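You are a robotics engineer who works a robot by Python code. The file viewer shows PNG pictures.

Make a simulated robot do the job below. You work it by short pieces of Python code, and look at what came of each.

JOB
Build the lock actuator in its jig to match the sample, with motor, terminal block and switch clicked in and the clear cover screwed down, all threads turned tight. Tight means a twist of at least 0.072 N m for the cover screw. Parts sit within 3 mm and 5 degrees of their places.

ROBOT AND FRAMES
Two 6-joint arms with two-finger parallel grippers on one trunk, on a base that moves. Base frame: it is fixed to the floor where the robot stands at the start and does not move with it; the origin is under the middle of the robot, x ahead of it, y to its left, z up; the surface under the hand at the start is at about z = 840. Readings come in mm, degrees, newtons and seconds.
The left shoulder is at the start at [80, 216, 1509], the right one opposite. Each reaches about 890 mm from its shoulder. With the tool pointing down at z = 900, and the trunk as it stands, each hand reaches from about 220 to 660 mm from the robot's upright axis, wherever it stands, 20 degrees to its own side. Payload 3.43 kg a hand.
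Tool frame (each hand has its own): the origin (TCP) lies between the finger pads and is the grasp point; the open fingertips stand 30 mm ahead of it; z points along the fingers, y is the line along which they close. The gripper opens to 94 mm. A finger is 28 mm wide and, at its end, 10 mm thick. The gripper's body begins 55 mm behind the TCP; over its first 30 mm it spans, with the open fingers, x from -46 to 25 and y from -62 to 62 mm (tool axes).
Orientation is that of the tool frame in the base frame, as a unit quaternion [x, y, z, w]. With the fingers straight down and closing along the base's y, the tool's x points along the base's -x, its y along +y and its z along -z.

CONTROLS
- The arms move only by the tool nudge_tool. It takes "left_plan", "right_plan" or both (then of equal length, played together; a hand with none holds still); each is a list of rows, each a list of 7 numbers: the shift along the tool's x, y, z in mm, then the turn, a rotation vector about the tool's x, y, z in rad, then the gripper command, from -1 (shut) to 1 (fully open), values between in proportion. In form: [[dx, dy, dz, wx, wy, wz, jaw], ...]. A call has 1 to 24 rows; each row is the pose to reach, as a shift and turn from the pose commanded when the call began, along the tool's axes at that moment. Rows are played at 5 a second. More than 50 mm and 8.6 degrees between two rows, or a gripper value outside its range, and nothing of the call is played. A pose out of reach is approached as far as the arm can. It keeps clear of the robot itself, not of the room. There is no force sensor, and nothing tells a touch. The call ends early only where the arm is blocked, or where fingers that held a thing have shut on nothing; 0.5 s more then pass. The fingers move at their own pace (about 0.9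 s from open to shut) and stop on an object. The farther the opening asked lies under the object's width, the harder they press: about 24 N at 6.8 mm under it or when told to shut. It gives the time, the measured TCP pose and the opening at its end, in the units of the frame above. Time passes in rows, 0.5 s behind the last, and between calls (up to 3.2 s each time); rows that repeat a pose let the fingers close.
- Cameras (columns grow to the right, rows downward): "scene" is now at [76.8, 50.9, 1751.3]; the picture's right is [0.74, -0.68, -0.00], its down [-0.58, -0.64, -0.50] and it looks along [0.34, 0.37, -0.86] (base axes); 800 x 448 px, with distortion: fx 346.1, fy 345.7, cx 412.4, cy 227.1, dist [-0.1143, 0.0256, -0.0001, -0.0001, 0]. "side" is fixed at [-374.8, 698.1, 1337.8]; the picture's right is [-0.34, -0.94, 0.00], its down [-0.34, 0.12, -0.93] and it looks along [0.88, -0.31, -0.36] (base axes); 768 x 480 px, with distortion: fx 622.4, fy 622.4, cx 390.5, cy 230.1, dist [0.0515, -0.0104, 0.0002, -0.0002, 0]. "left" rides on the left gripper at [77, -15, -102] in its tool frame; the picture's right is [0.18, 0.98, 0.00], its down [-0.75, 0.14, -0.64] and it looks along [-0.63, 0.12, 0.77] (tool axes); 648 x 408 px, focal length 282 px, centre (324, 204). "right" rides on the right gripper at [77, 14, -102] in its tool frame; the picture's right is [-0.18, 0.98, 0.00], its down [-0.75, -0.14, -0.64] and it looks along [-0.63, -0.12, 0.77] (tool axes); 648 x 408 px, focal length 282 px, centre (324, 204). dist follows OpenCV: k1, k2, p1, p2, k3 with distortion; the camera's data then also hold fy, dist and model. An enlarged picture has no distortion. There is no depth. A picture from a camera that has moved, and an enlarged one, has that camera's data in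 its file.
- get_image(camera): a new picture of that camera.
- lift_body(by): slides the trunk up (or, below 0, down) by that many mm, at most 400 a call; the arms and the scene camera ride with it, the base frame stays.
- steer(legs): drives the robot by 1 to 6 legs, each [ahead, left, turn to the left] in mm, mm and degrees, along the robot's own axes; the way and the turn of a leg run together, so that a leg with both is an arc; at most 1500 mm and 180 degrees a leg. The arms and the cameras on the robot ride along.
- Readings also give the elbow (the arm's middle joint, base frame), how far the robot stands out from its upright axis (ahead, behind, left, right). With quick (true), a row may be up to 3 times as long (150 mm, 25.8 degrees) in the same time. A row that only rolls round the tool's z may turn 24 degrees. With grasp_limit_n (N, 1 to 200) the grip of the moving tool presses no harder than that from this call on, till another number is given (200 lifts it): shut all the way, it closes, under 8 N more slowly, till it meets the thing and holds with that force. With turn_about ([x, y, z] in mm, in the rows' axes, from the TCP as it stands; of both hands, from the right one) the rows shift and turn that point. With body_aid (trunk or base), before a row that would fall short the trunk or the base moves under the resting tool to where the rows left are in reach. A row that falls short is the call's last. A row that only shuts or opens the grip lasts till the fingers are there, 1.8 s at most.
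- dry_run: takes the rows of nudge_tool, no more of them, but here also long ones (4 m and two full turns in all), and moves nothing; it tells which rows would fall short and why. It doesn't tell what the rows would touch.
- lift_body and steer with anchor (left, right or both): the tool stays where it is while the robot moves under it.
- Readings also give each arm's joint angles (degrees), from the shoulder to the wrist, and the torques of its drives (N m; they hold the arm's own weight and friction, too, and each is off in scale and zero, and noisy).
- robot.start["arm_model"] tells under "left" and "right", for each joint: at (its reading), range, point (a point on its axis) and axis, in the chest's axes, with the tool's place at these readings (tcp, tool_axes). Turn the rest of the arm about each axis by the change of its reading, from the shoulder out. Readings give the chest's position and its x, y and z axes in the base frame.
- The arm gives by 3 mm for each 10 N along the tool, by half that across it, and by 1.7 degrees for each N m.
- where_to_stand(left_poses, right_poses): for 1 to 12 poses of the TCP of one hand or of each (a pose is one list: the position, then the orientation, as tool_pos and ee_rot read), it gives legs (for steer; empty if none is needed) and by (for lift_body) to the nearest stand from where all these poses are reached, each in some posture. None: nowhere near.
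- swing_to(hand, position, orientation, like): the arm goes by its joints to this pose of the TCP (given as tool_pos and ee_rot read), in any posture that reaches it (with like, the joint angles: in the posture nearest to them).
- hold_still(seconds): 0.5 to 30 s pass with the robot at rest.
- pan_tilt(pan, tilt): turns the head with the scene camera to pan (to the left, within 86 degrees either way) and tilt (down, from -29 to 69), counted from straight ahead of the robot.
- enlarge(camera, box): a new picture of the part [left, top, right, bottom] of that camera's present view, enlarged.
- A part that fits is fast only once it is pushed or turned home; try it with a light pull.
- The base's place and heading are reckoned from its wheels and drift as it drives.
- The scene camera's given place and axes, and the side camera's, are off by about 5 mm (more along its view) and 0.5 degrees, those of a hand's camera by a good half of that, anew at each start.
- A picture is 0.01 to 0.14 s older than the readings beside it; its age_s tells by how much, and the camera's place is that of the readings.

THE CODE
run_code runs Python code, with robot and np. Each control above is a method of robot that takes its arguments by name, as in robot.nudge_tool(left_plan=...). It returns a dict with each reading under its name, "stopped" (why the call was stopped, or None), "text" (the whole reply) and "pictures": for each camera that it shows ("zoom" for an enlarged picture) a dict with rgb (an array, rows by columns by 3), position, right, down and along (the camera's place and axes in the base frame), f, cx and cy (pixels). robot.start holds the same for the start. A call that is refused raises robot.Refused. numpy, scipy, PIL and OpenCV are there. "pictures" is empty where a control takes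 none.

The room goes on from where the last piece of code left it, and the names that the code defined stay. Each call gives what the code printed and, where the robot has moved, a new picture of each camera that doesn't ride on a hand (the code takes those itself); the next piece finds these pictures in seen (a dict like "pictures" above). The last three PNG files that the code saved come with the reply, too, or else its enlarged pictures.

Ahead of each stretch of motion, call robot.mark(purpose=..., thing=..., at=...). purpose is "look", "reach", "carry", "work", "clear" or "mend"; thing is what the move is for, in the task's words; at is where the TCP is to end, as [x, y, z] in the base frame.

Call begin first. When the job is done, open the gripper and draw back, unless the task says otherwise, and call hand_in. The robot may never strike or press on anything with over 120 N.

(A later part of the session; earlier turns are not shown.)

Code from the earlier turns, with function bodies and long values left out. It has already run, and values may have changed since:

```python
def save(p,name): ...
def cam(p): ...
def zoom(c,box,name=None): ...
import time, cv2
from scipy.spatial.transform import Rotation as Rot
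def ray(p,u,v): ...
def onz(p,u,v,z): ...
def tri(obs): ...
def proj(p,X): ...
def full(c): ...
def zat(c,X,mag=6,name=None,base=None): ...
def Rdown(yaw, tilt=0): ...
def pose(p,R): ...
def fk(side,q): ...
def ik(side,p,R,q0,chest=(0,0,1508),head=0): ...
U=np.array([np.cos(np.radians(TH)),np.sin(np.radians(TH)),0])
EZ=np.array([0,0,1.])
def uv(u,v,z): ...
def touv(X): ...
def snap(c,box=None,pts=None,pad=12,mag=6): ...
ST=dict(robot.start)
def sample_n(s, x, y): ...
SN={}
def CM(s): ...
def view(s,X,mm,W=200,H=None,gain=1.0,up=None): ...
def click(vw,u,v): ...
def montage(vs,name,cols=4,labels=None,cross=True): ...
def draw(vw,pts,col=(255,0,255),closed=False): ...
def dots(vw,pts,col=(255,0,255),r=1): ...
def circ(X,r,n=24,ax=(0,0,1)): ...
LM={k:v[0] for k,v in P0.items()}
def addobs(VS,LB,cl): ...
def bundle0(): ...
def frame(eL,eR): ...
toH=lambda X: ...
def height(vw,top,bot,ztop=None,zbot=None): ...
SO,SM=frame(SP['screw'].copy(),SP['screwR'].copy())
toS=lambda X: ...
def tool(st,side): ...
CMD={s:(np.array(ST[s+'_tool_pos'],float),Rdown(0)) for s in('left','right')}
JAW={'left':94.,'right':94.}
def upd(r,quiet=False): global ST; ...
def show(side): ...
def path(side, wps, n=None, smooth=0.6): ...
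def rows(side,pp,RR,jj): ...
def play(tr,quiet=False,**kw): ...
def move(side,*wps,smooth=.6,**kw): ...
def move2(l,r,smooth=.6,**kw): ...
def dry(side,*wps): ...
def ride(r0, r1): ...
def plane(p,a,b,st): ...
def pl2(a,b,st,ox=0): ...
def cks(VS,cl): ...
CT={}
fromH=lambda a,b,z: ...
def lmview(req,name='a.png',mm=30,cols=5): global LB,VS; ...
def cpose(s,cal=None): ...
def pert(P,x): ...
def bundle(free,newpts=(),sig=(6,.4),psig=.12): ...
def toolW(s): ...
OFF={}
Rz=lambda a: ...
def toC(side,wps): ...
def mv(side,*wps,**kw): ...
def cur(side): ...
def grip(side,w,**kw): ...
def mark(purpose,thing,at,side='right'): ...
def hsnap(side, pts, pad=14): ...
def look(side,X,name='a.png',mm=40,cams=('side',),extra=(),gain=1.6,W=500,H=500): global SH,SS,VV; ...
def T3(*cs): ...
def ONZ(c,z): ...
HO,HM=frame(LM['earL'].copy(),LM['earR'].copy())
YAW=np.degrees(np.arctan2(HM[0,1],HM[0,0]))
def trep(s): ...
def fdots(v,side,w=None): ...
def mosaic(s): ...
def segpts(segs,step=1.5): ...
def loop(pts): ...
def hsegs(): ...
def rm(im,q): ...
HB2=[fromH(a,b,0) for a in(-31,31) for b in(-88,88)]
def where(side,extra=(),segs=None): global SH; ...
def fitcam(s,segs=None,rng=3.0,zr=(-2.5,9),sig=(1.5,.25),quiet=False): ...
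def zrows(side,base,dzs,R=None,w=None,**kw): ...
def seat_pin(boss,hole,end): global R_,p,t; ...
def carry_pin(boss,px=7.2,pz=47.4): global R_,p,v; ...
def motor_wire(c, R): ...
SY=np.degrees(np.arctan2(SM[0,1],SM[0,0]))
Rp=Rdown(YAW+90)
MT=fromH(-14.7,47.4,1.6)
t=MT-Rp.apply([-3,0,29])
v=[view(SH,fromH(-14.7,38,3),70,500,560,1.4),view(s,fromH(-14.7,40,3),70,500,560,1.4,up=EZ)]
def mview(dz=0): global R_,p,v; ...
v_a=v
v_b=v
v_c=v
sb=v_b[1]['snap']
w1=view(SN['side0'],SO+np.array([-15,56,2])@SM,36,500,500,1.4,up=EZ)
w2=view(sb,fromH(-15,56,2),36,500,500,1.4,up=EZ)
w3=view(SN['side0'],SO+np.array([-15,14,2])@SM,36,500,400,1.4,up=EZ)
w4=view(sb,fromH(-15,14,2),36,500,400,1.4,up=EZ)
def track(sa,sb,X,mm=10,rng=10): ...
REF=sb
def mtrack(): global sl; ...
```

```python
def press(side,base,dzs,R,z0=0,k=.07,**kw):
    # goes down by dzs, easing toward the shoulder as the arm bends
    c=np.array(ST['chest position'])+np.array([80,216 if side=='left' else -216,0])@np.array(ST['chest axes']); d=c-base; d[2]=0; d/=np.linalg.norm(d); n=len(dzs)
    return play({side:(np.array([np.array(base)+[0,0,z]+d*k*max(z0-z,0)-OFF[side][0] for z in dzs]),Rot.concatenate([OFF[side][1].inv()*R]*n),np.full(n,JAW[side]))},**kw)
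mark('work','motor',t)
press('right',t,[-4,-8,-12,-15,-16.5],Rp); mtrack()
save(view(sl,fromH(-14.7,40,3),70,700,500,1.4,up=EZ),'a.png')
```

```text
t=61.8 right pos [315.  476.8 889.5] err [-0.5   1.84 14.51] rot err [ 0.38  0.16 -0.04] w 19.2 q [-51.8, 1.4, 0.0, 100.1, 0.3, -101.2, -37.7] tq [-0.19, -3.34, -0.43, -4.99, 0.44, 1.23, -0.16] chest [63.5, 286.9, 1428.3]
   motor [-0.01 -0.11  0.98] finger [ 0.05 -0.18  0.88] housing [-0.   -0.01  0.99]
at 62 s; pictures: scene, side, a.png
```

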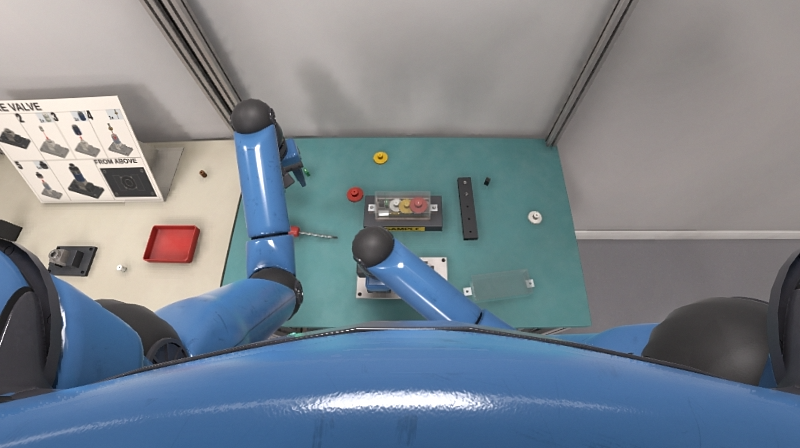

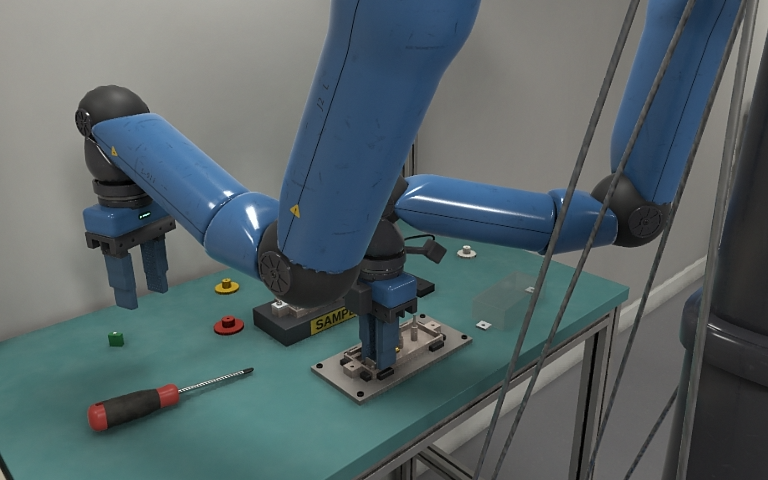

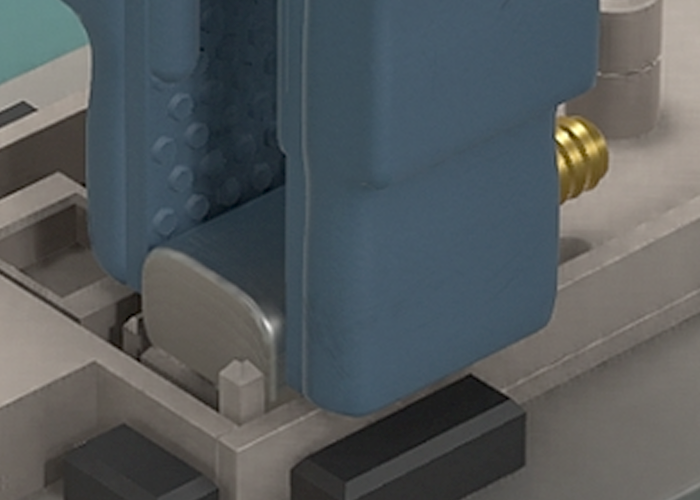

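```python
w1=view(sl,fromH(-28,56,1),24,600,600,1.7,up=EZ)
dots(w1,[fromH(-30.3,b,0) for b in np.arange(45,70,1)]+[fromH(-27.8,b,0) for b in np.arange(45,66,1)],(0,255,0))
SH=hsnap('right',[HB2,[fromH(-40,20,15),fromH(10,45,15)]]); P_=SH['pose']; SH['pose']=(P_[0]+[0.3,1,16.7],P_[1])
w2=view(SH,fromH(-27,30,0),24,400,600,1.7)
montage([w1,w2],'a.png',2,cross=False)
SN['r6']=SH; LM['p1']=LM['boss1']+[0,0,18];LM['p2']=LM['boss2']+[0,0,18];LM['p3']=LM['boss3']+[0,0,18]
lmview([('r6','p1 p2 peg1 earL boss1')],'b.png',mm=16)
```

```text
at 62 s; pictures: a.png, b.png
```

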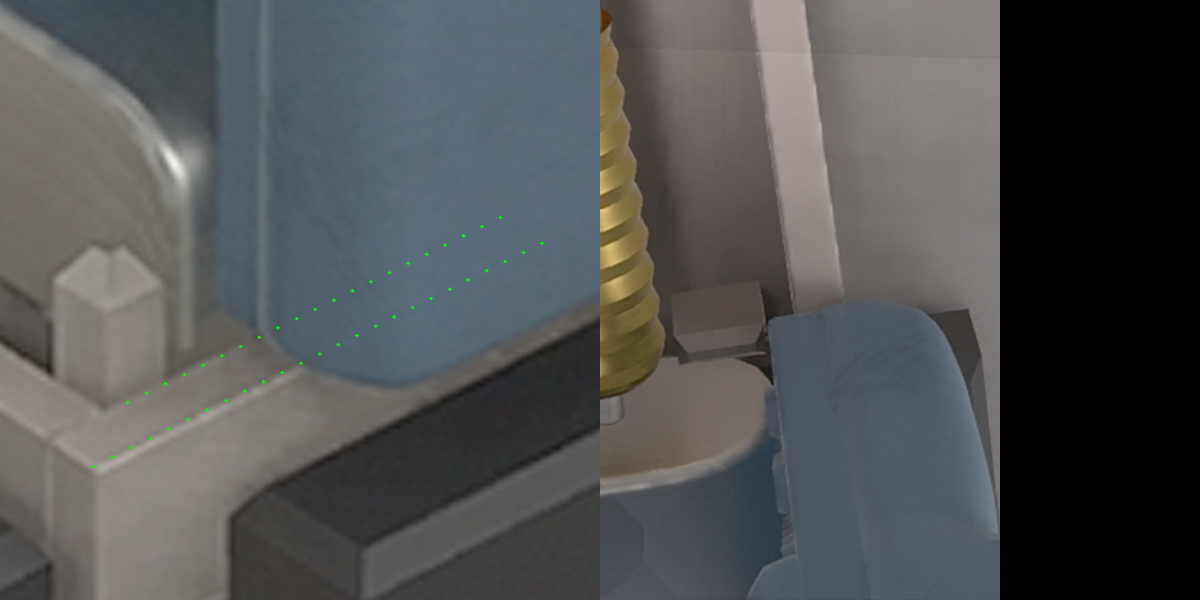

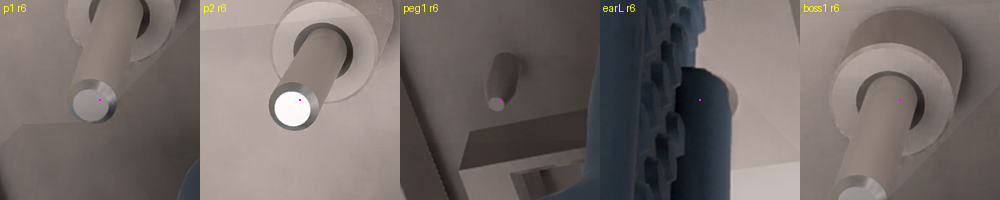

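```python
def onplane(vw,u,v,X,n):
    o,d=ray(vw,u,v); return o+d*((np.array(X)-o)@n)/(d@n)
print('finger corner',toH(onplane(w1,218,303,fromH(-25.5,0,0),HM[0])))
zrows('right',t,[-10,-4,-1,.2],R=Rp); mtrack()
zrows('right',t,[1.2],R=Rp); mtrack()
save(view(sl,fromH(-14.7,40,3),70,500,400,1.4,up=EZ),'a.png')
```

```text
finger corner [-25.5   58.17   0.57]
t=62.9 right pos [315.1 477.6 891.1] err [-0.68  1.52 -0.59] rot err [ 0.16  0.03 -0.04] w 19.2 q [-51.9, 1.3, 0.0, 100.6, 0.2, -101.8, -37.6] tq [0.13, 7.4, -0.37, 6.89, -0.05, 0.1, -0.12] chest [66.5, 288.8, 1428.6]
   motor [-0.35  1.38  0.96] finger [-0.43  1.3   0.87] housing [-0.07  0.07  0.98]
t=63.5 right pos [314.5 478.  892.6] err [-1.28  1.92 -0.09] rot err [ 0.16  0.03 -0.04] w 19.2 q [-51.9, 1.3, 0.0, 100.7, 0.2, -101.9, -37.6] tq [-0.05, 8.78, -0.63, 7.42, -0.06, -0.02, -0.16] chest [66.5, 288.7, 1428.7]
   motor [-0.32  2.2   0.96] finger [-0.31  1.96  0.83] housing [-0.07  0.07  0.98]
at 64 s; pictures: scene, side, a.png
```

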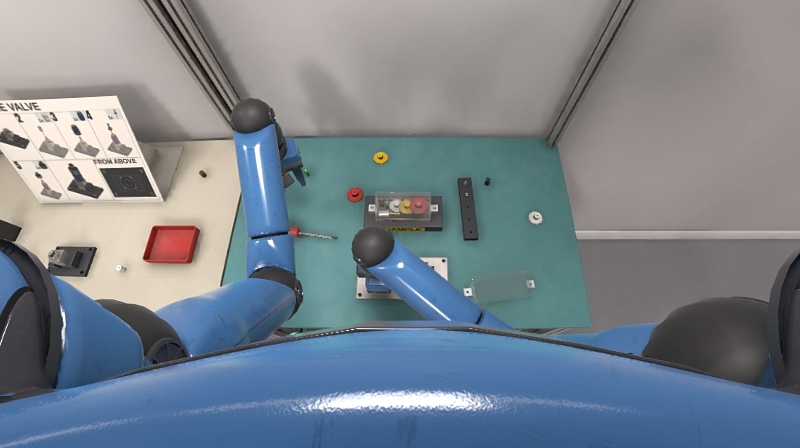

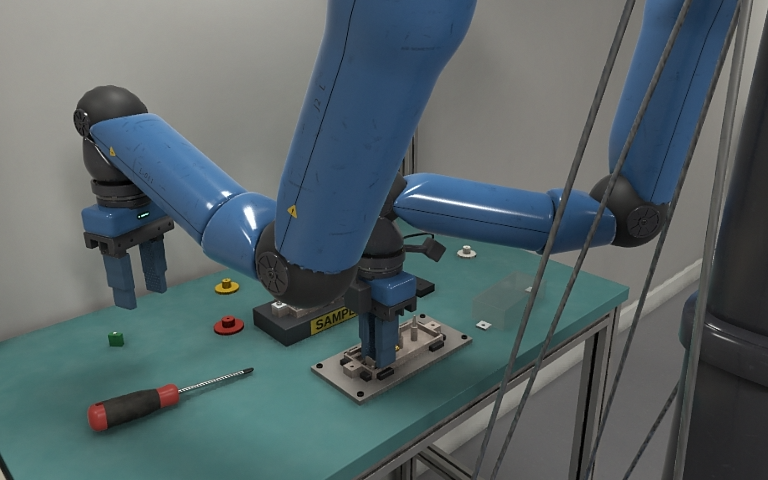

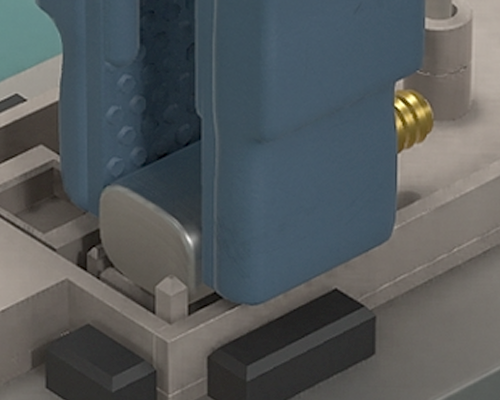

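```python
mark('mend','motor',t+[0,0,2.5])
zrows('right',t,[-.8],R=Rp,quiet=True); grip('right',25,quiet=True); mtrack(); s_free=sl
zrows('right',t,[1.6],R=Rp,quiet=True); grip('right',0); mtrack()
mark('work','motor',t+[0,0,2])
press('right',t,[0,-2,-4,-6,-7],Rp,z0=1.6); mtrack()
save(view(sl,fromH(-14.7,40,3),70,500,400,1.4,up=EZ),'a.png')
```

```text
motor [-0.36  0.08  0.97] finger [-1.18 -0.55  0.73] housing [-0.42  0.21  0.97]
t=66.7 right pos [314.8 477.2 891.9] err [-0.98  1.12 -1.19] rot err [-0.06 -0.1  -0.13] w 19.2 q [-52.2, 1.4, 0.0, 100.7, -0.1, -102.1, -37.4] tq [0.06, 7.94, -0.84, 6.66, -0.05, 0.14, -0.1] chest [67.6, 288.7, 1428.2]
   motor [-0.15 -0.09  0.97] finger [-0.16 -6.21  0.82] housing [-0.19 -0.02  0.98]
t=67.8 right pos [314.8 477.  891.8] err [-0.84  1.51  7.31] rot err [ 0.13 -0.22 -0.19] w 19.2 q [-52.0, 1.4, 0.0, 100.5, 0.0, -101.8, -37.5] tq [0.13, 2.46, -0.76, 1.05, -0.05, 1.04, -0.09] chest [64.8, 287.4, 1427.8]
   motor [-0.18 -0.01  0.97] finger [0.01 2.19 0.85] housing [-0.07 -0.03  0.98]
at 68 s; pictures: scene, side, a.png
```

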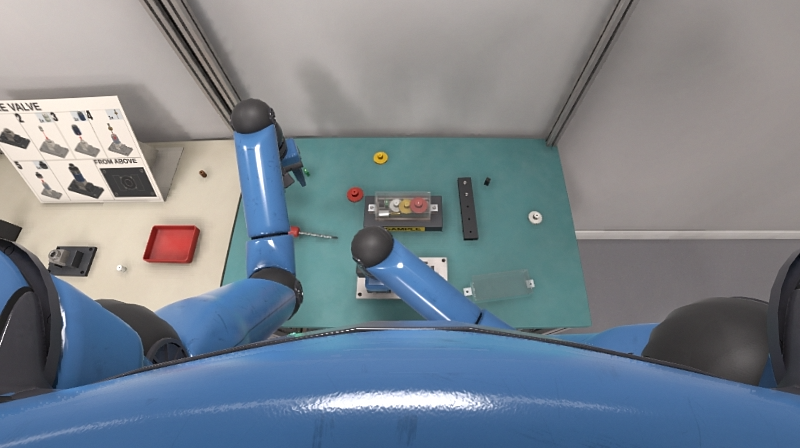

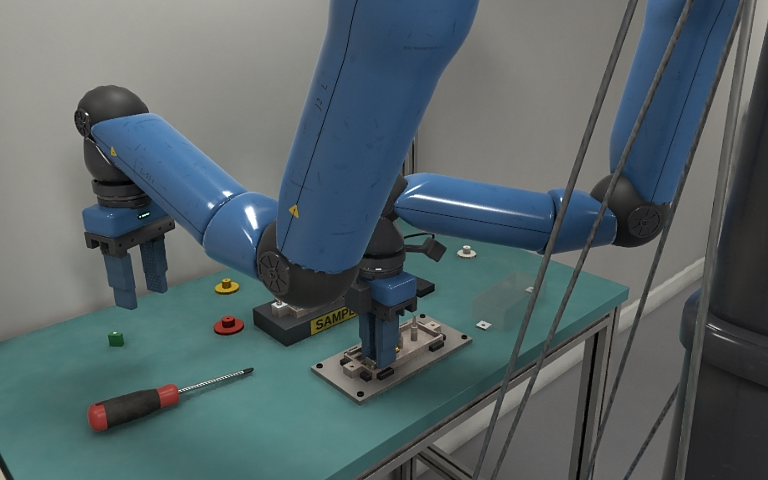

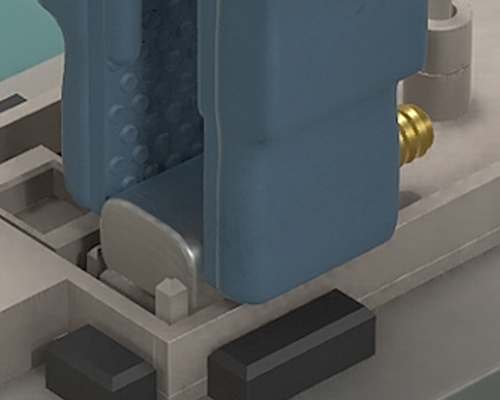

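```python
press('right',t,[-10,-12.5,-13],Rp,z0=1.6); mtrack()
zrows('right',t,[-7,-1,2,3.2],R=Rp); mtrack()
save(view(sl,fromH(-14.7,40,3),70,500,400,1.4,up=EZ),'a.png')
```

```text
t=68.5 right pos [314.4 477.2 890.6] err [-1.13  2.11 12.11] rot err [ 0.25 -0.03 -0.19] w 19.2 q [-52.0, 1.3, 0.0, 100.2, 0.0, -101.2, -37.5] tq [0.09, -1.16, -1.02, -1.34, 0.06, 0.43, -0.17] chest [64.4, 287.0, 1427.8]
   motor [-0.17 -0.11  0.97] finger [-0.11 -0.1   0.88] housing [-0.09 -0.03  0.98]
t=69.6 right pos [313.3 476.2 893.4] err [-2.48  0.12 -1.29] rot err [-0.19  0.13 -0.13] w 19.2 q [-52.2, 1.3, 0.0, 101.0, -0.1, -102.4, -37.4] tq [-0.25, 8.85, -0.69, 7.08, -0.06, 0.05, -0.11] chest [65.9, 287.1, 1427.9]
   motor [1.01 3.39 0.96] finger [0.64 3.57 0.83] housing [ 0.14 -0.    0.99]
at 70 s; pictures: scene, side, a.png
```

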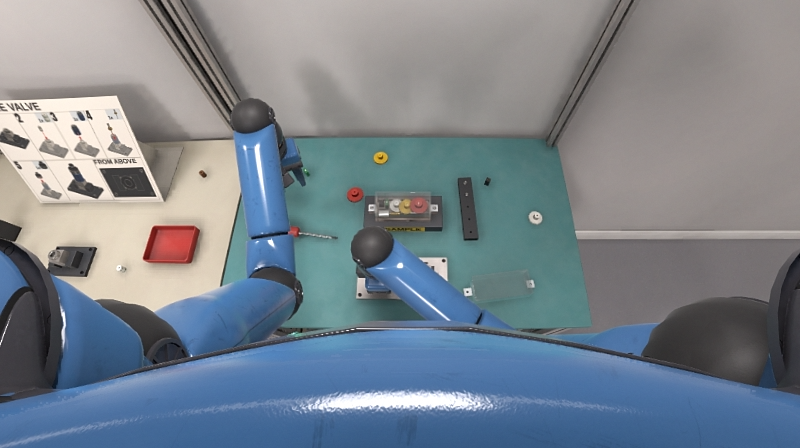

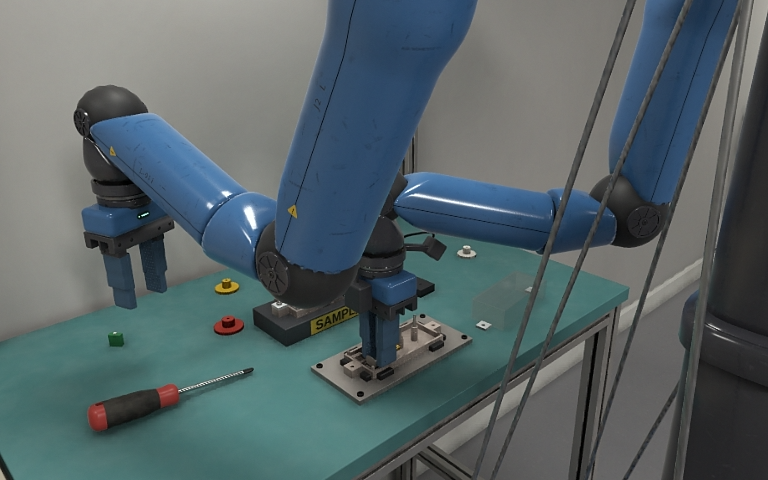

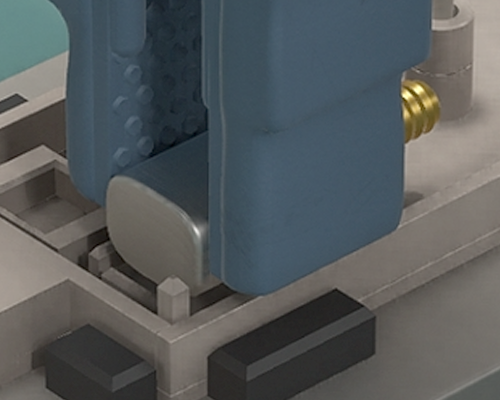

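```python
mark('mend','motor',t+[0,0,16])
zrows('right',t,[9,16],R=Rp)
RD={'right':np.array([0.3,-5.5,1.2]),'left':np.array([.5,-5,1.5])}
def hsnap(side,pts,pad=14,reading=True):
    p,R=cur(side)
    if reading:
        pr=tool(ST,side)[0]+RD[side]
        p=np.r_[p[:2],pr[2] if abs(pr[2]-p[2])>1.5 else p[2]]
    t,Mt=CT[side];P=(p+R.apply(t),R.as_matrix()@Mt); bx=[]
    for g in pts:
        d=(np.atleast_2d(np.array(g,float))-P[0])@P[1]
        if (d[:,2]<10).any(): continue
        q=d[:,:2]/d[:,2:]*282.5+[324,204]; bx.append([*(q.min(0)-pad),*(q.max(0)+pad)])
    s=snap(side,box=bx); s['pose']=P; s['cmd']=CMD[side]; return s
def segsW(pins=True,sock=True):
    S=[(fromH(*a),fromH(*b)) for a,b in hsegs()]
    if pins:
        for n in('p1','p2','p3'): S+=loop(circ(LM[n],1.42,16))*2
        for n in('boss1','boss2','boss3'): S+=loop(circ(LM[n],2.8,16))
    if sock: S+=loop([fromH(23.3,46.3,-3.05),fromH(1.15,46.3,-3.05),fromH(1.15,62.6,-3.05),fromH(23.3,62.6,-3.05)])
    return S
def where(side,extra=(),segs=None,rng=2.0,zr=(-1.6,1.7)):
    global SH
    SH=hsnap(side,[HB2,[LM['p1'],LM['p3']]]+list(extra),pad=8); return fitcam(SH,segs or segsW(),rng,zr)
p,R_=where('right')
w=view(SH,fromH(-5,25,3),120,1000,800,1.5)
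for a,b in segsW(): dots(w,segpts([(a,b)],3)[0],r=.8)
save(w,'a.png')
save(view(SN['scene1'],fromH(-5,48,-4),70,600,600,1.2,up=U),'b.png')
```

```text
t=70.4 right pos [314.3 476.  906.5] err [-1.48 -0.08 -0.99] rot err [-0.19  0.13 -0.13] w 19.2 q [-52.2, 1.5, 0.0, 103.1, -0.1, -104.7, -37.3] tq [-0.16, 7.92, -0.52, 7.3, 0.0, -0.01, -0.1] chest [66.0, 287.4, 1427.9]
fit 305 of 738 inl 193 med px 0.72 x [-2.36 -0.97  0.77  0.13 -0.52 -0.27]
toolW [314.04 471.03 908.13] off [-1.74 -5.04  0.63] rot [ 0.13 -0.52 -0.57] | vs reading [-0.26 -4.97  1.63]
at 70 s; pictures: scene, side, a.png, b.png
```

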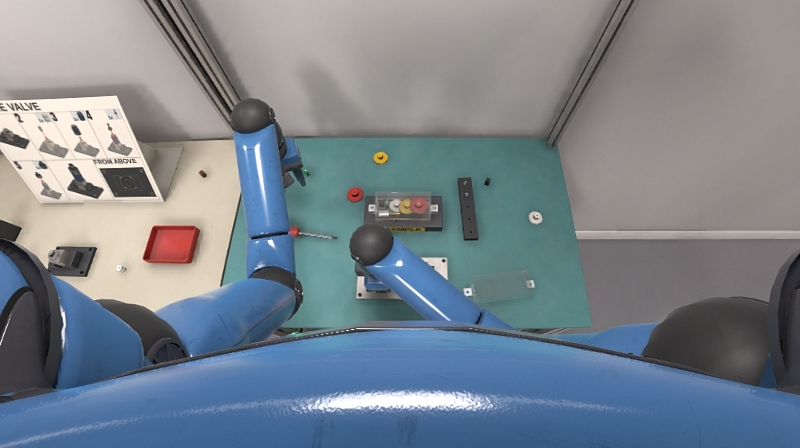

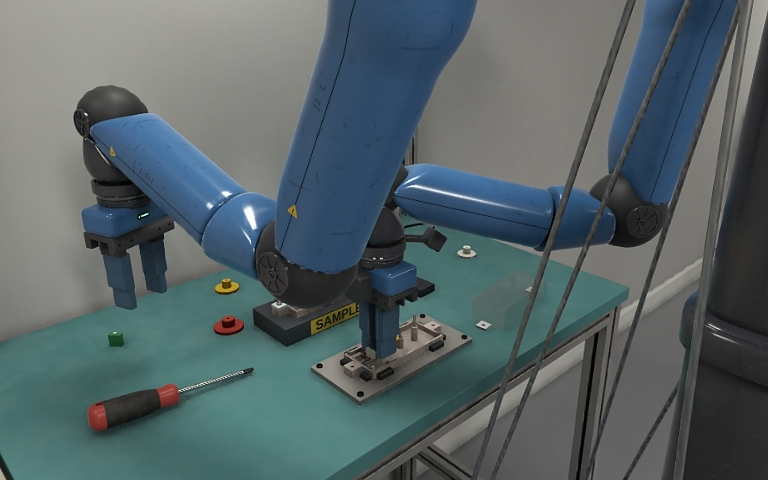

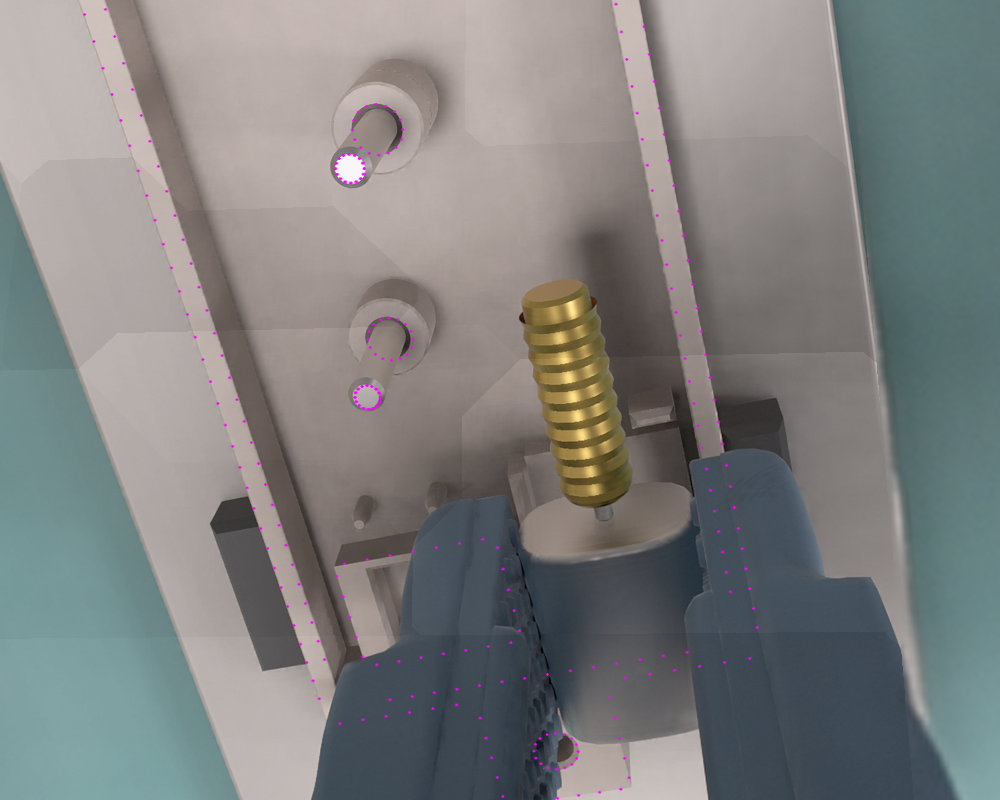

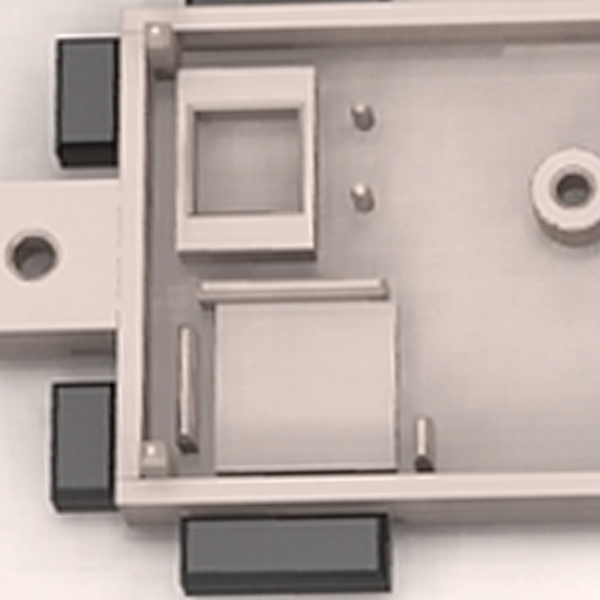

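```python
SN['r7']=SH
sl=snap('side',pts=[[MT+[0,0,35],fromH(-15,5,0),fromH(0,85,0)],LM['earR']])
def side_on_housing(s):
    # shift the side camera so that the housing falls on its model
    d=track(SN['side0'],s,LM['earL'],12,3); d2=track(SN['side0'],s,fromH(-29,68,-2),8,3); o,M=cpose(SN['side0']); a=LM['earL']-o; a/=np.linalg.norm(a); r=np.cross(a,EZ); r/=np.linalg.norm(r)
    print('housing shift',d,d2); d=(d+d2)/2
    s=dict(s); s['pose']=(o-r*d[0]-EZ*d[1],M); return s
sl2=side_on_housing(sl)
ha=v_a[0]['snap']; fitcam(ha,segsW(),1.5,(-1.2,1.3)); sa=side_on_housing(v_a[1]['snap'])
W_=[view(SN['r7'],fromH(-15,33,8),40,500,400,1.6),view(SN['r3'],fromH(-14,47,-5),40,500,400,1.6),view(ha,fromH(-15,25,2),45,500,400,1.6),view(sa,fromH(-15,58,2),30,500,400,1.6,up=EZ)]
for w in W_[:2]: dots(w,[fromH(a,b,-6.3) for a in(-4.6,-24.7) for b in(36.9,58)],(0,255,0))
for w in W_[2:]:
    for l in motor_wire(MT,Rz(YAW+90)): dots(w,l,r=.8)
montage(W_,'a.png',2,cross=False)
```

```text
housing shift [ 0.41 -0.12  0.97] [ 0.4  -0.11  0.67]
fit 287 of 738 inl 180 med px 0.81 x [-1.   -0.34 -0.48  0.22 -0.39 -0.02]
toolW [314.77 471.24 891.53] off [-1.01 -4.84  4.54] rot [ 0.25 -0.27 -0.62] | vs reading [ 0.77 -5.56  1.03]
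housing shift [ 0.29 -0.1   0.97] [ 0.28 -0.08  0.76]
at 70 s; pictures: a.png
```

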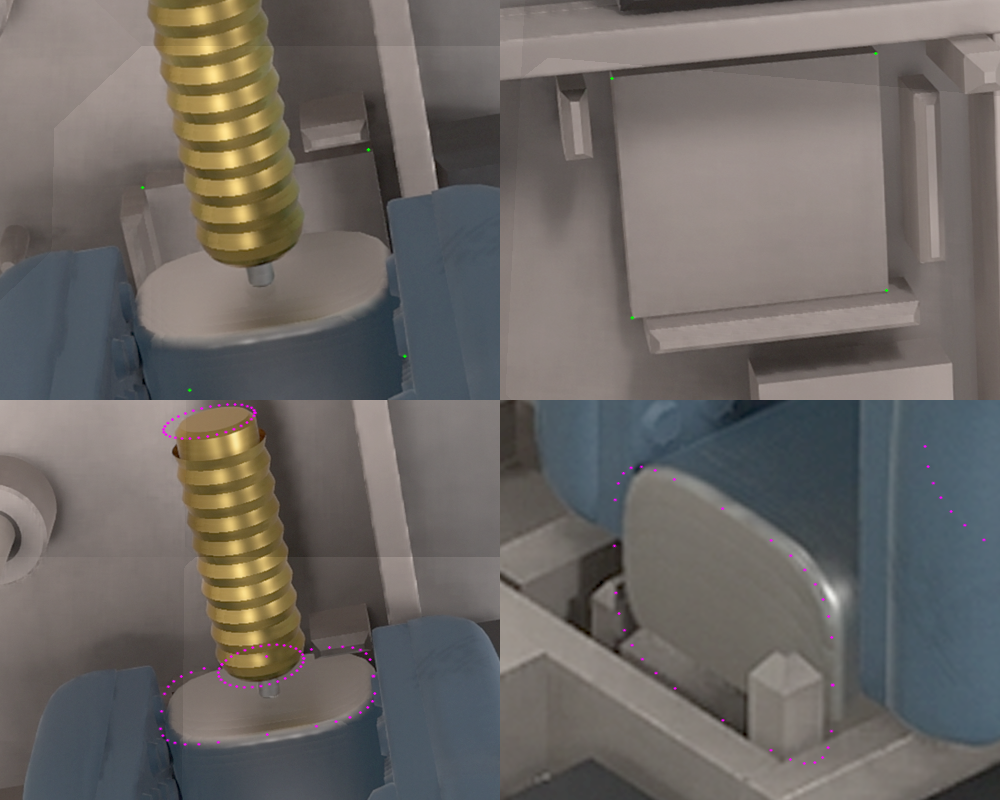

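```python
fS=lambda a,b,z:SO+np.array([a,b,z])@SM
def mw2(c,R):
    a=np.linspace(0,2*np.pi,41); pr=np.c_[0*a,10*np.sign(np.cos(a))*np.abs(np.cos(a))**.5,7.5*np.sign(np.sin(a))*np.abs(np.sin(a))**.5]
    b=np.linspace(0,2*np.pi,21); w=np.c_[0*b,np.cos(b),np.sin(b)]
    return [c+R.apply(pr+[x,0,0]) for x in(-12.2,12.2)]+[c+R.apply(3.45*w+[-39.2,0,0])]
W_=[];LB=[]
for s_,f_,y,up,nm_ in[(SN['left0'],fS,SY,U,'sample left'),(SN['side0'],fS,SY,EZ,'sample side'),(ha,fromH,YAW,None,'ours hand'),(sa,fromH,YAW,EZ,'ours side')]:
    for X,mm in[((-14.7,9,1.6),14),((-14.7,58 if s_ is not ha else 36,3),26),((-27.5,66,2) if s_ is not ha else (-25,30,-2),14),((6.86,16.07,17.05),10)]:
        w=view(s_,f_(*X),mm,250,250,1.4,up=up)
        for l in mw2(f_(-14.7,47.4,1.6),Rz(y+90)): dots(w,l,r=.8)
        dots(w,[f_(-30,b,0) for b in np.arange(21,70,3)]+[f_(a,69,0) for a in np.arange(-30,-9,3)]+[f_(-25.8,64.8,6.7)]+list(circ(f_(6.86,16.07,17.05),1.45,8)),(0,255,0),r=.8)
        W_.append(w);LB.append(nm_)
montage(W_,'a.png',4,LB,cross=False)
```

```text
at 70 s; pictures: a.png
```

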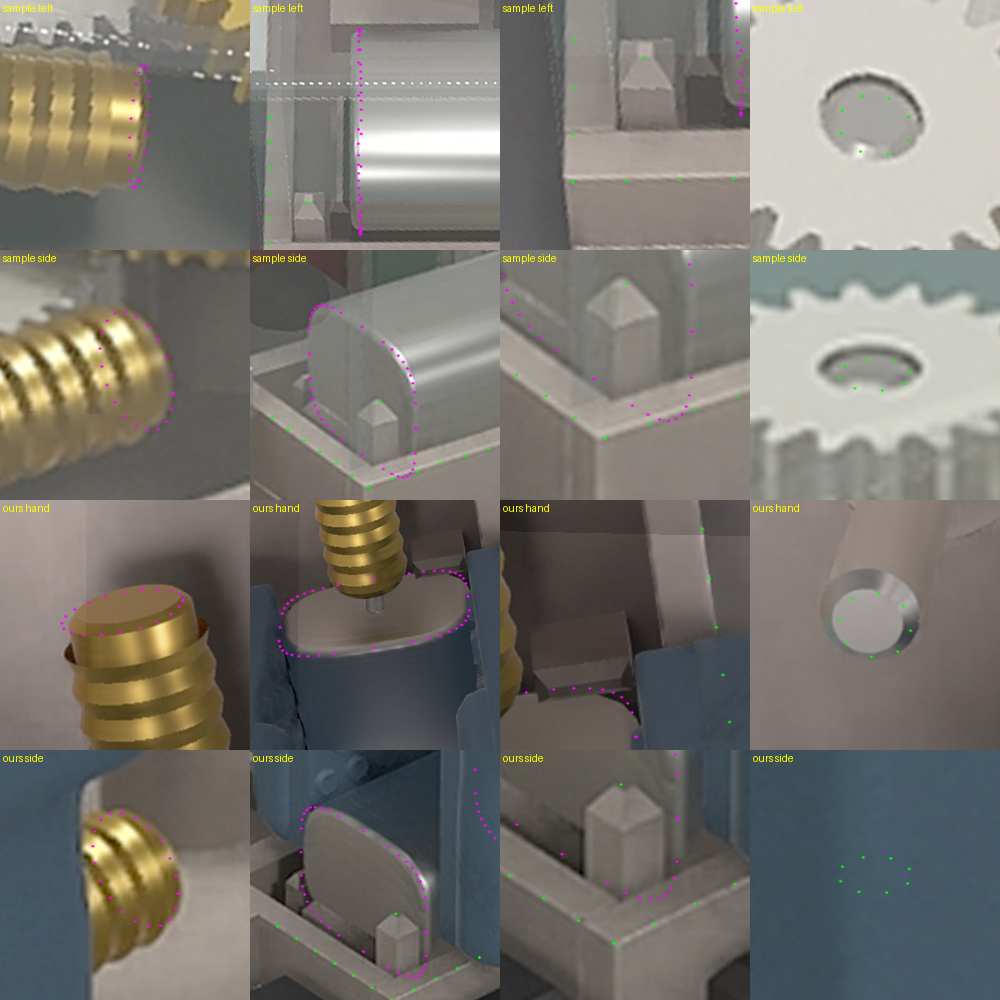

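```python
OFF['right'][0]=p-CMD['right'][0]; OFF['right'][1]=Rz(-.55)
t=fromH(-14.45,47.4,1.6)-Rp.apply([-3.2,0,28.7])
mark('mend','motor',t)
zrows('right',t,[12,8,5.5,5],R=Rp)
def mcheck():
    global p,R_,sl2
    p,R_=where('right'); c=p+R_.apply([-3.2,0,28.7]); print('by hand',toH(c))
    sl2=side_on_housing(snap('side',pts=[[MT+[0,0,20],fromH(-15,5,0),fromH(0,85,0)]]))
    W_=[]
    cz=toH(c)[2]
    for s_,up in[(SH,None),(sl2,EZ)]:
        for X,mm in[((-14.7,9,cz),14),((-14.7,58 if s_ is not SH else 36,cz),28),((-27.5,66,2) if s_ is not SH else (6.86,16.07,8),16)]:
            w=view(s_,fromH(*X),mm,333,333,1.4,up=up)
            for l in mw2(fromH(-14.7,47.4,cz),Rz(YAW+90)): dots(w,l,r=.8)
            dots(w,[fromH(-30,b,0) for b in np.arange(21,70,3)]+[fromH(a,69,0) for a in np.arange(-30,-9,3)]+[fromH(-25.8,64.8,6.7),fromH(-4.6,36.9,-6.3),fromH(-24.7,36.9,-6.3)]+list(circ(LM['p1'],1.45,8))+list(circ(LM['boss1'],2.8,12)),(0,255,0),r=.8)
            W_.append(w)
    montage(W_,'a.png',3,cross=False)
mcheck()
```

```text
t=71.6 right pos [316.  478.2 895.3] err [-1.17  1.57 -0.14] rot err [-0.16 -0.03  0.03] w 19.2 q [-51.9, 1.5, 0.0, 101.0, -0.1, -102.5, -38.2] tq [0.01, 8.92, -0.22, 6.79, -0.04, 0.09, -0.1] chest [66.0, 287.3, 1427.9]
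fit 301 of 738 inl 188 med px 0.73 x [ 0.39 -0.17 -0.17  0.1  -0.48  0.24]
toolW [316.35 471.52 895.86] off [-0.82 -5.11  0.43] rot [ 0.11 -0.48 -0.31] | vs reading [ 0.35 -6.68  0.56]
by hand [-13.4   46.92   6.39]
housing shift [ 0.4  -0.12  0.97] [ 0.37 -0.1   0.68]
at 72 s; pictures: scene, side, a.png
```

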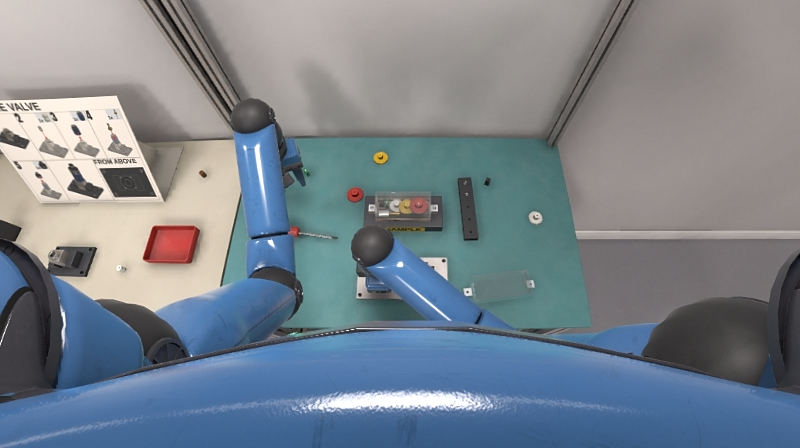

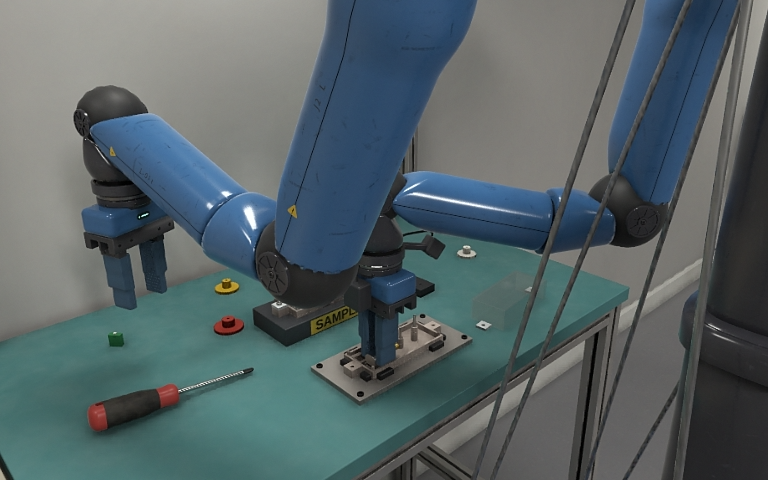

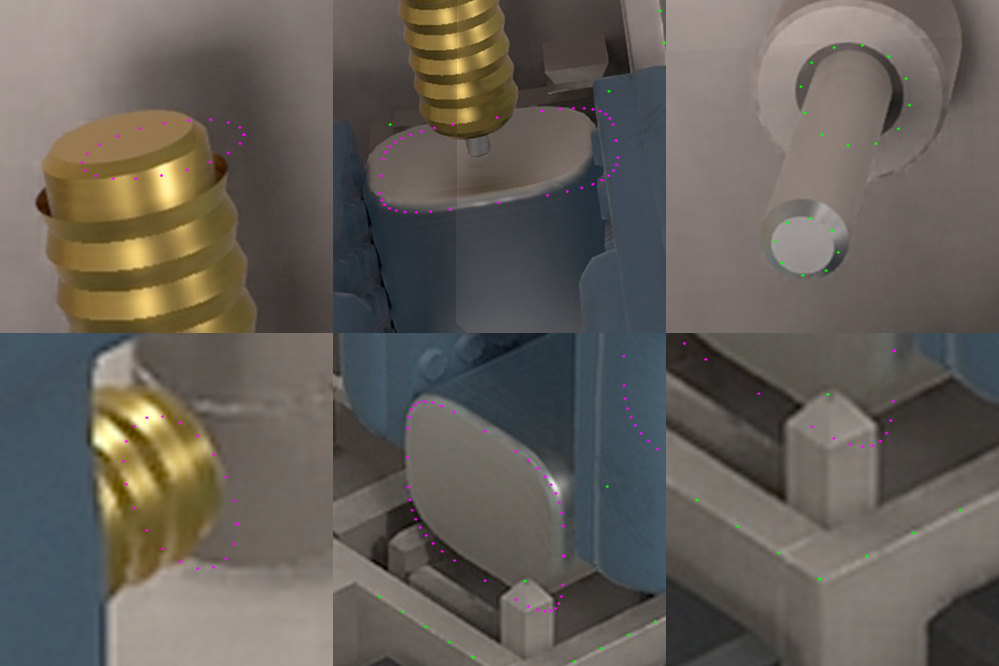

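```python
OFF['right'][0]=p-CMD['right'][0]; OFF['right'][1]=Rz(-.35)
zrows('right',t,[4.5,3.5,2.5,1.5,.5,-.5],R=Rp); mtrack(); mcheck()
```

```text
t=73.0 right pos [315.  477.6 891.3] err [-1.25  0.9   1.15] rot err [0.06 0.1  0.07] w 19.2 q [-52.0, 1.3, 0.0, 100.4, 0.1, -101.6, -37.7] tq [0.55, 7.48, -1.17, 6.68, -0.26, 0.23, -0.07] chest [65.8, 287.1, 1428.0]
   motor [-0.32  0.41  0.97] finger [-0.51  0.41  0.86] housing [-0.37  0.32  0.96]
fit 300 of 738 inl 168 med px 0.85 x [-0.69 -0.77 -1.33  0.36 -0.28  0.3 ]
toolW [314.84 471.34 891.55] off [-1.41 -5.36  1.4 ] rot [ 0.36 -0.28 -0.05] | vs reading [-0.16 -6.26  0.25]
by hand [-14.91  47.52   2.09]
housing shift [-0.05  0.17  0.96] [-0.05 -0.08  0.82]
at 73 s; pictures: scene, side, a.png
```

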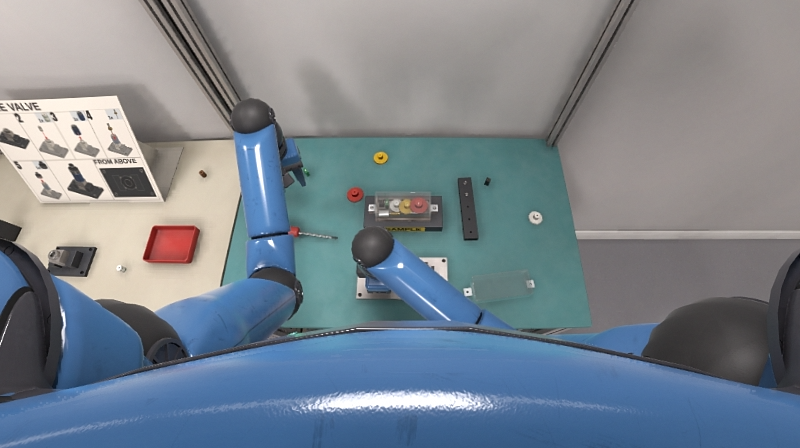

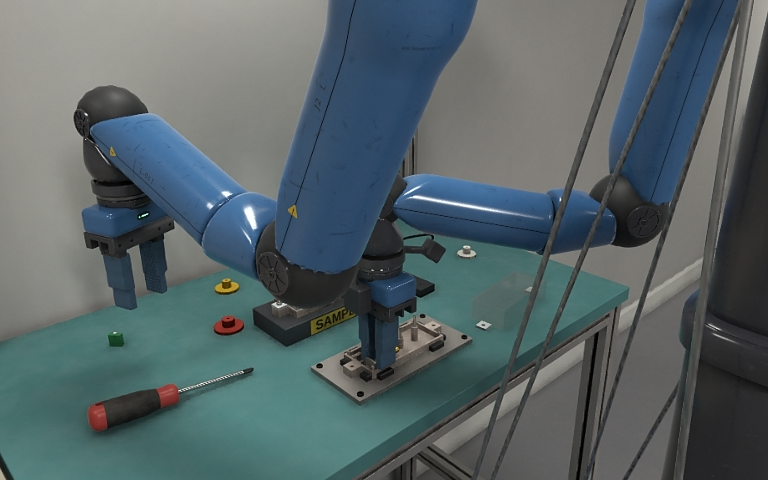

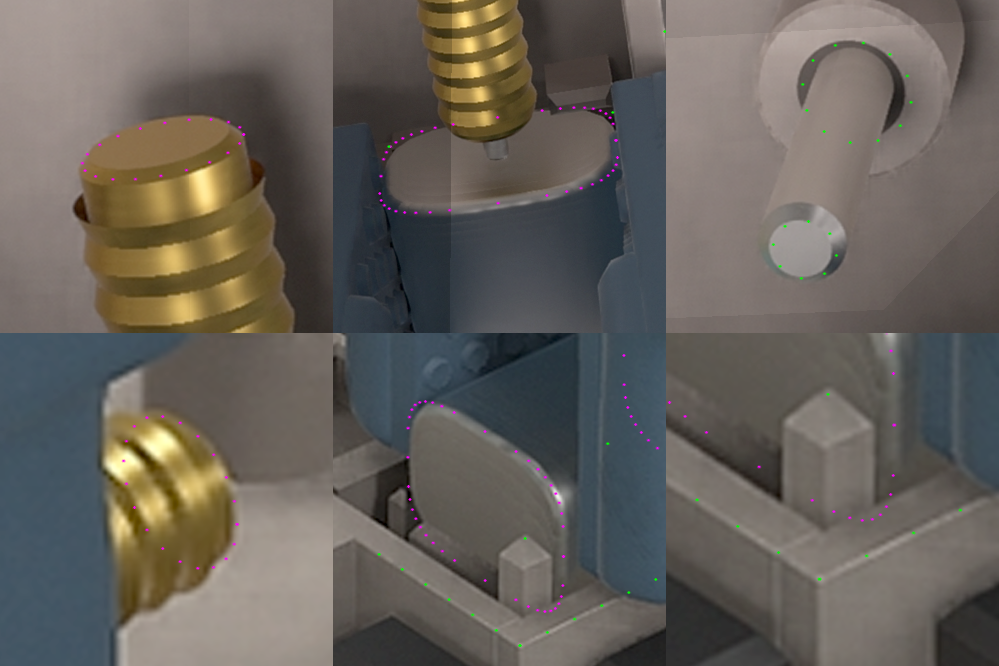

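```python
mark('work','motor',t+[0,0,9])
grip('right',25,quiet=True); mtrack(); s_free=sl
tp_=fromH(-14.7,45.5,9.4+.6)+[0,0,30]; c=cur('right')[0]
mv('right',(c+[0,0,11],Rp,25,8),(tp_+[0,0,3],Rp,25,4),smooth=.2,quiet=True); grip('right',0,quiet=True); mtrack(); REF2=sl
press('right',tp_,[1,-2,-5,-8,-11,-13],Rp); mtrack()
print(track(REF2,sl,fromH(-16,60,4),7),track(REF2,sl,fromH(-14.7,12,1.6),9,3),track(REF2,sl,LM['earL'],12,3))
montage([view(s_,fromH(-14.7,40,3),70,500,400,1.4,up=EZ) for s_ in(REF2,sl)],'a.png',2,cross=False)
```

```text
motor [-0.19 -0.12  0.96] finger [-2.6   1.64  0.73] housing [-0.27  0.29  0.96]
   motor [ 0.41 -0.6   0.78] finger [-6.25 11.39  0.33] housing [-0.28  0.29  0.96]
t=77.9 right pos [314.6 478.7 900.1] err [-0.68  1.79 12.75] rot err [ 0.23 -0.28 -0.09] w 0.0 q [-52.2, 1.8, 0.0, 101.4, -0.1, -102.9, -37.5] tq [-0.58, -1.57, -0.83, -2.84, 0.62, 1.08, -0.05] chest [66.1, 285.6, 1428.9]
   motor [ 0.07 -0.51  0.77] finger [-6.   11.5   0.33] housing [-0.36  0.12  0.98]
[ 0.26 -0.38  0.85] [ 0.09 -0.26  0.95] [-0.07 -0.18  0.97]
at 78 s; pictures: scene, side, a.png
```

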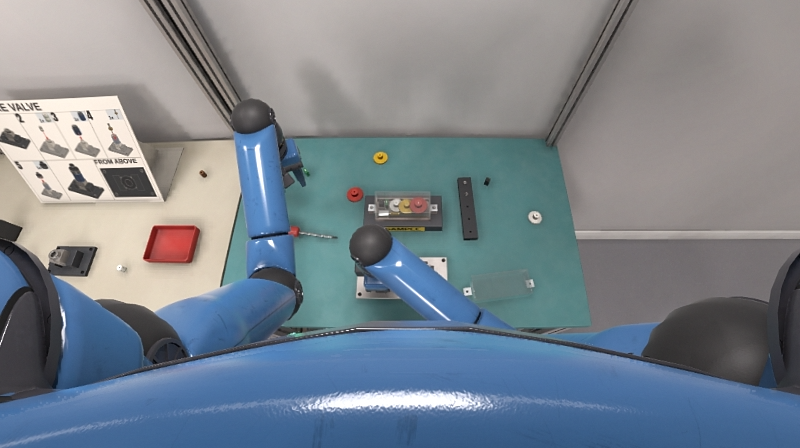

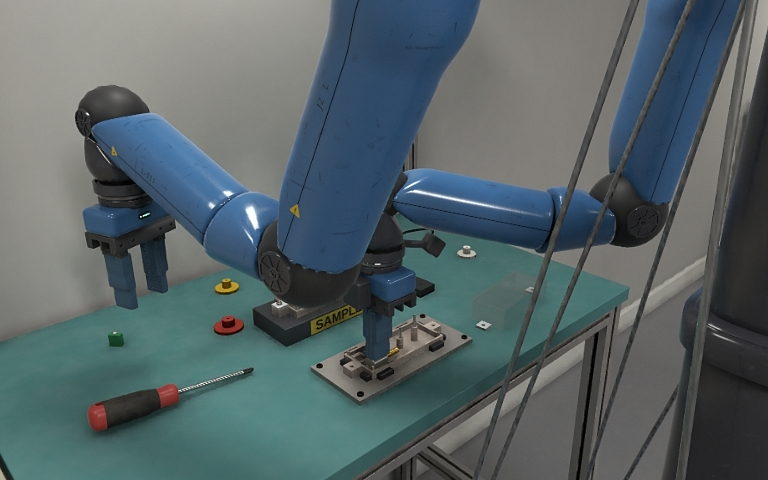

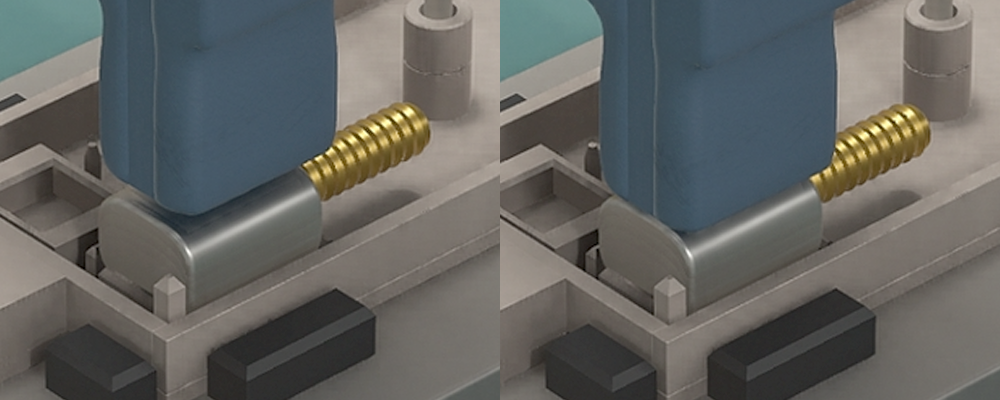

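```python
press('right',tp_,[-17,-20,-21],Rp)
print(track(REF2,sl:=snap('side',pts=[[MT+[0,0,15],fromH(-15,5,0),fromH(0,85,0)]]),fromH(-16,60,4),7),track(REF2,sl,fromH(-14.7,12,1.6),9,3),track(REF2,sl,LM['earL'],12,3))
zrows('right',tp_,[-12,-4,2.5],R=Rp,quiet=True); grip('right',26,quiet=True)
t=fromH(-14.7,47.4,1.6)-Rp.apply([-3.2,0,28.7])
zrows('right',t,[8,4,1.8],R=Rp,quiet=True); grip('right',0); mtrack(); REF3=sl
zrows('right',t,[2.6,3.4],R=Rp); mtrack()
print(track(REF3,sl,fromH(-16,60,7),9),track(REF3,sl,LM['earL'],12,4))
montage([view(s_,fromH(-14.7,45,0),80,500,400,1.4,up=EZ) for s_ in(REF3,sl)],'a.png',2,cross=False)
```

```text
t=78.8 right pos [314.5 478.7 900. ] err [-0.65  2.33 20.65] rot err [ 0.58 -0.38 -0.18] w 0.0 q [-52.1, 1.8, 0.0, 101.2, -0.1, -102.7, -37.6] tq [-0.05, -6.56, -0.74, -8.71, 0.62, 1.74, -0.05] chest [64.0, 284.4, 1428.3]
[-0.42  0.2   0.8 ] [ 0.   -0.3   0.96] [-0.02 -0.22  0.97]
t=82.3 right pos [314.3 477.6 891.7] err [-1.72  1.   -0.75] rot err [-0.03  0.16  0.07] w 19.3 q [-52.0, 1.4, 0.0, 100.5, 0.1, -101.9, -37.7] tq [0.4, 8.66, -0.61, 6.86, -0.19, 0.17, -0.11] chest [66.9, 288.1, 1427.9]
   motor [-0.43 -0.11  0.97] finger [-0.59  1.57  0.84] housing [-0.46  0.17  0.96]
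t=82.8 right pos [314.3 477.7 892.1] err [-1.72  1.1  -1.95] rot err [0.03 0.25 0.07] w 19.3 q [-52.0, 1.4, 0.0, 100.6, 0.2, -102.0, -37.7] tq [0.19, 8.32, -0.55, 7.4, -0.11, 0.18, -0.12] chest [67.0, 288.2, 1427.9]
   motor [-0.4   0.21  0.97] finger [-0.65  1.93  0.84] housing [-0.54  0.6   0.96]
[0.02 0.32 0.96] [-0.07  0.4   0.96]
at 83 s; pictures: scene, side, a.png
```

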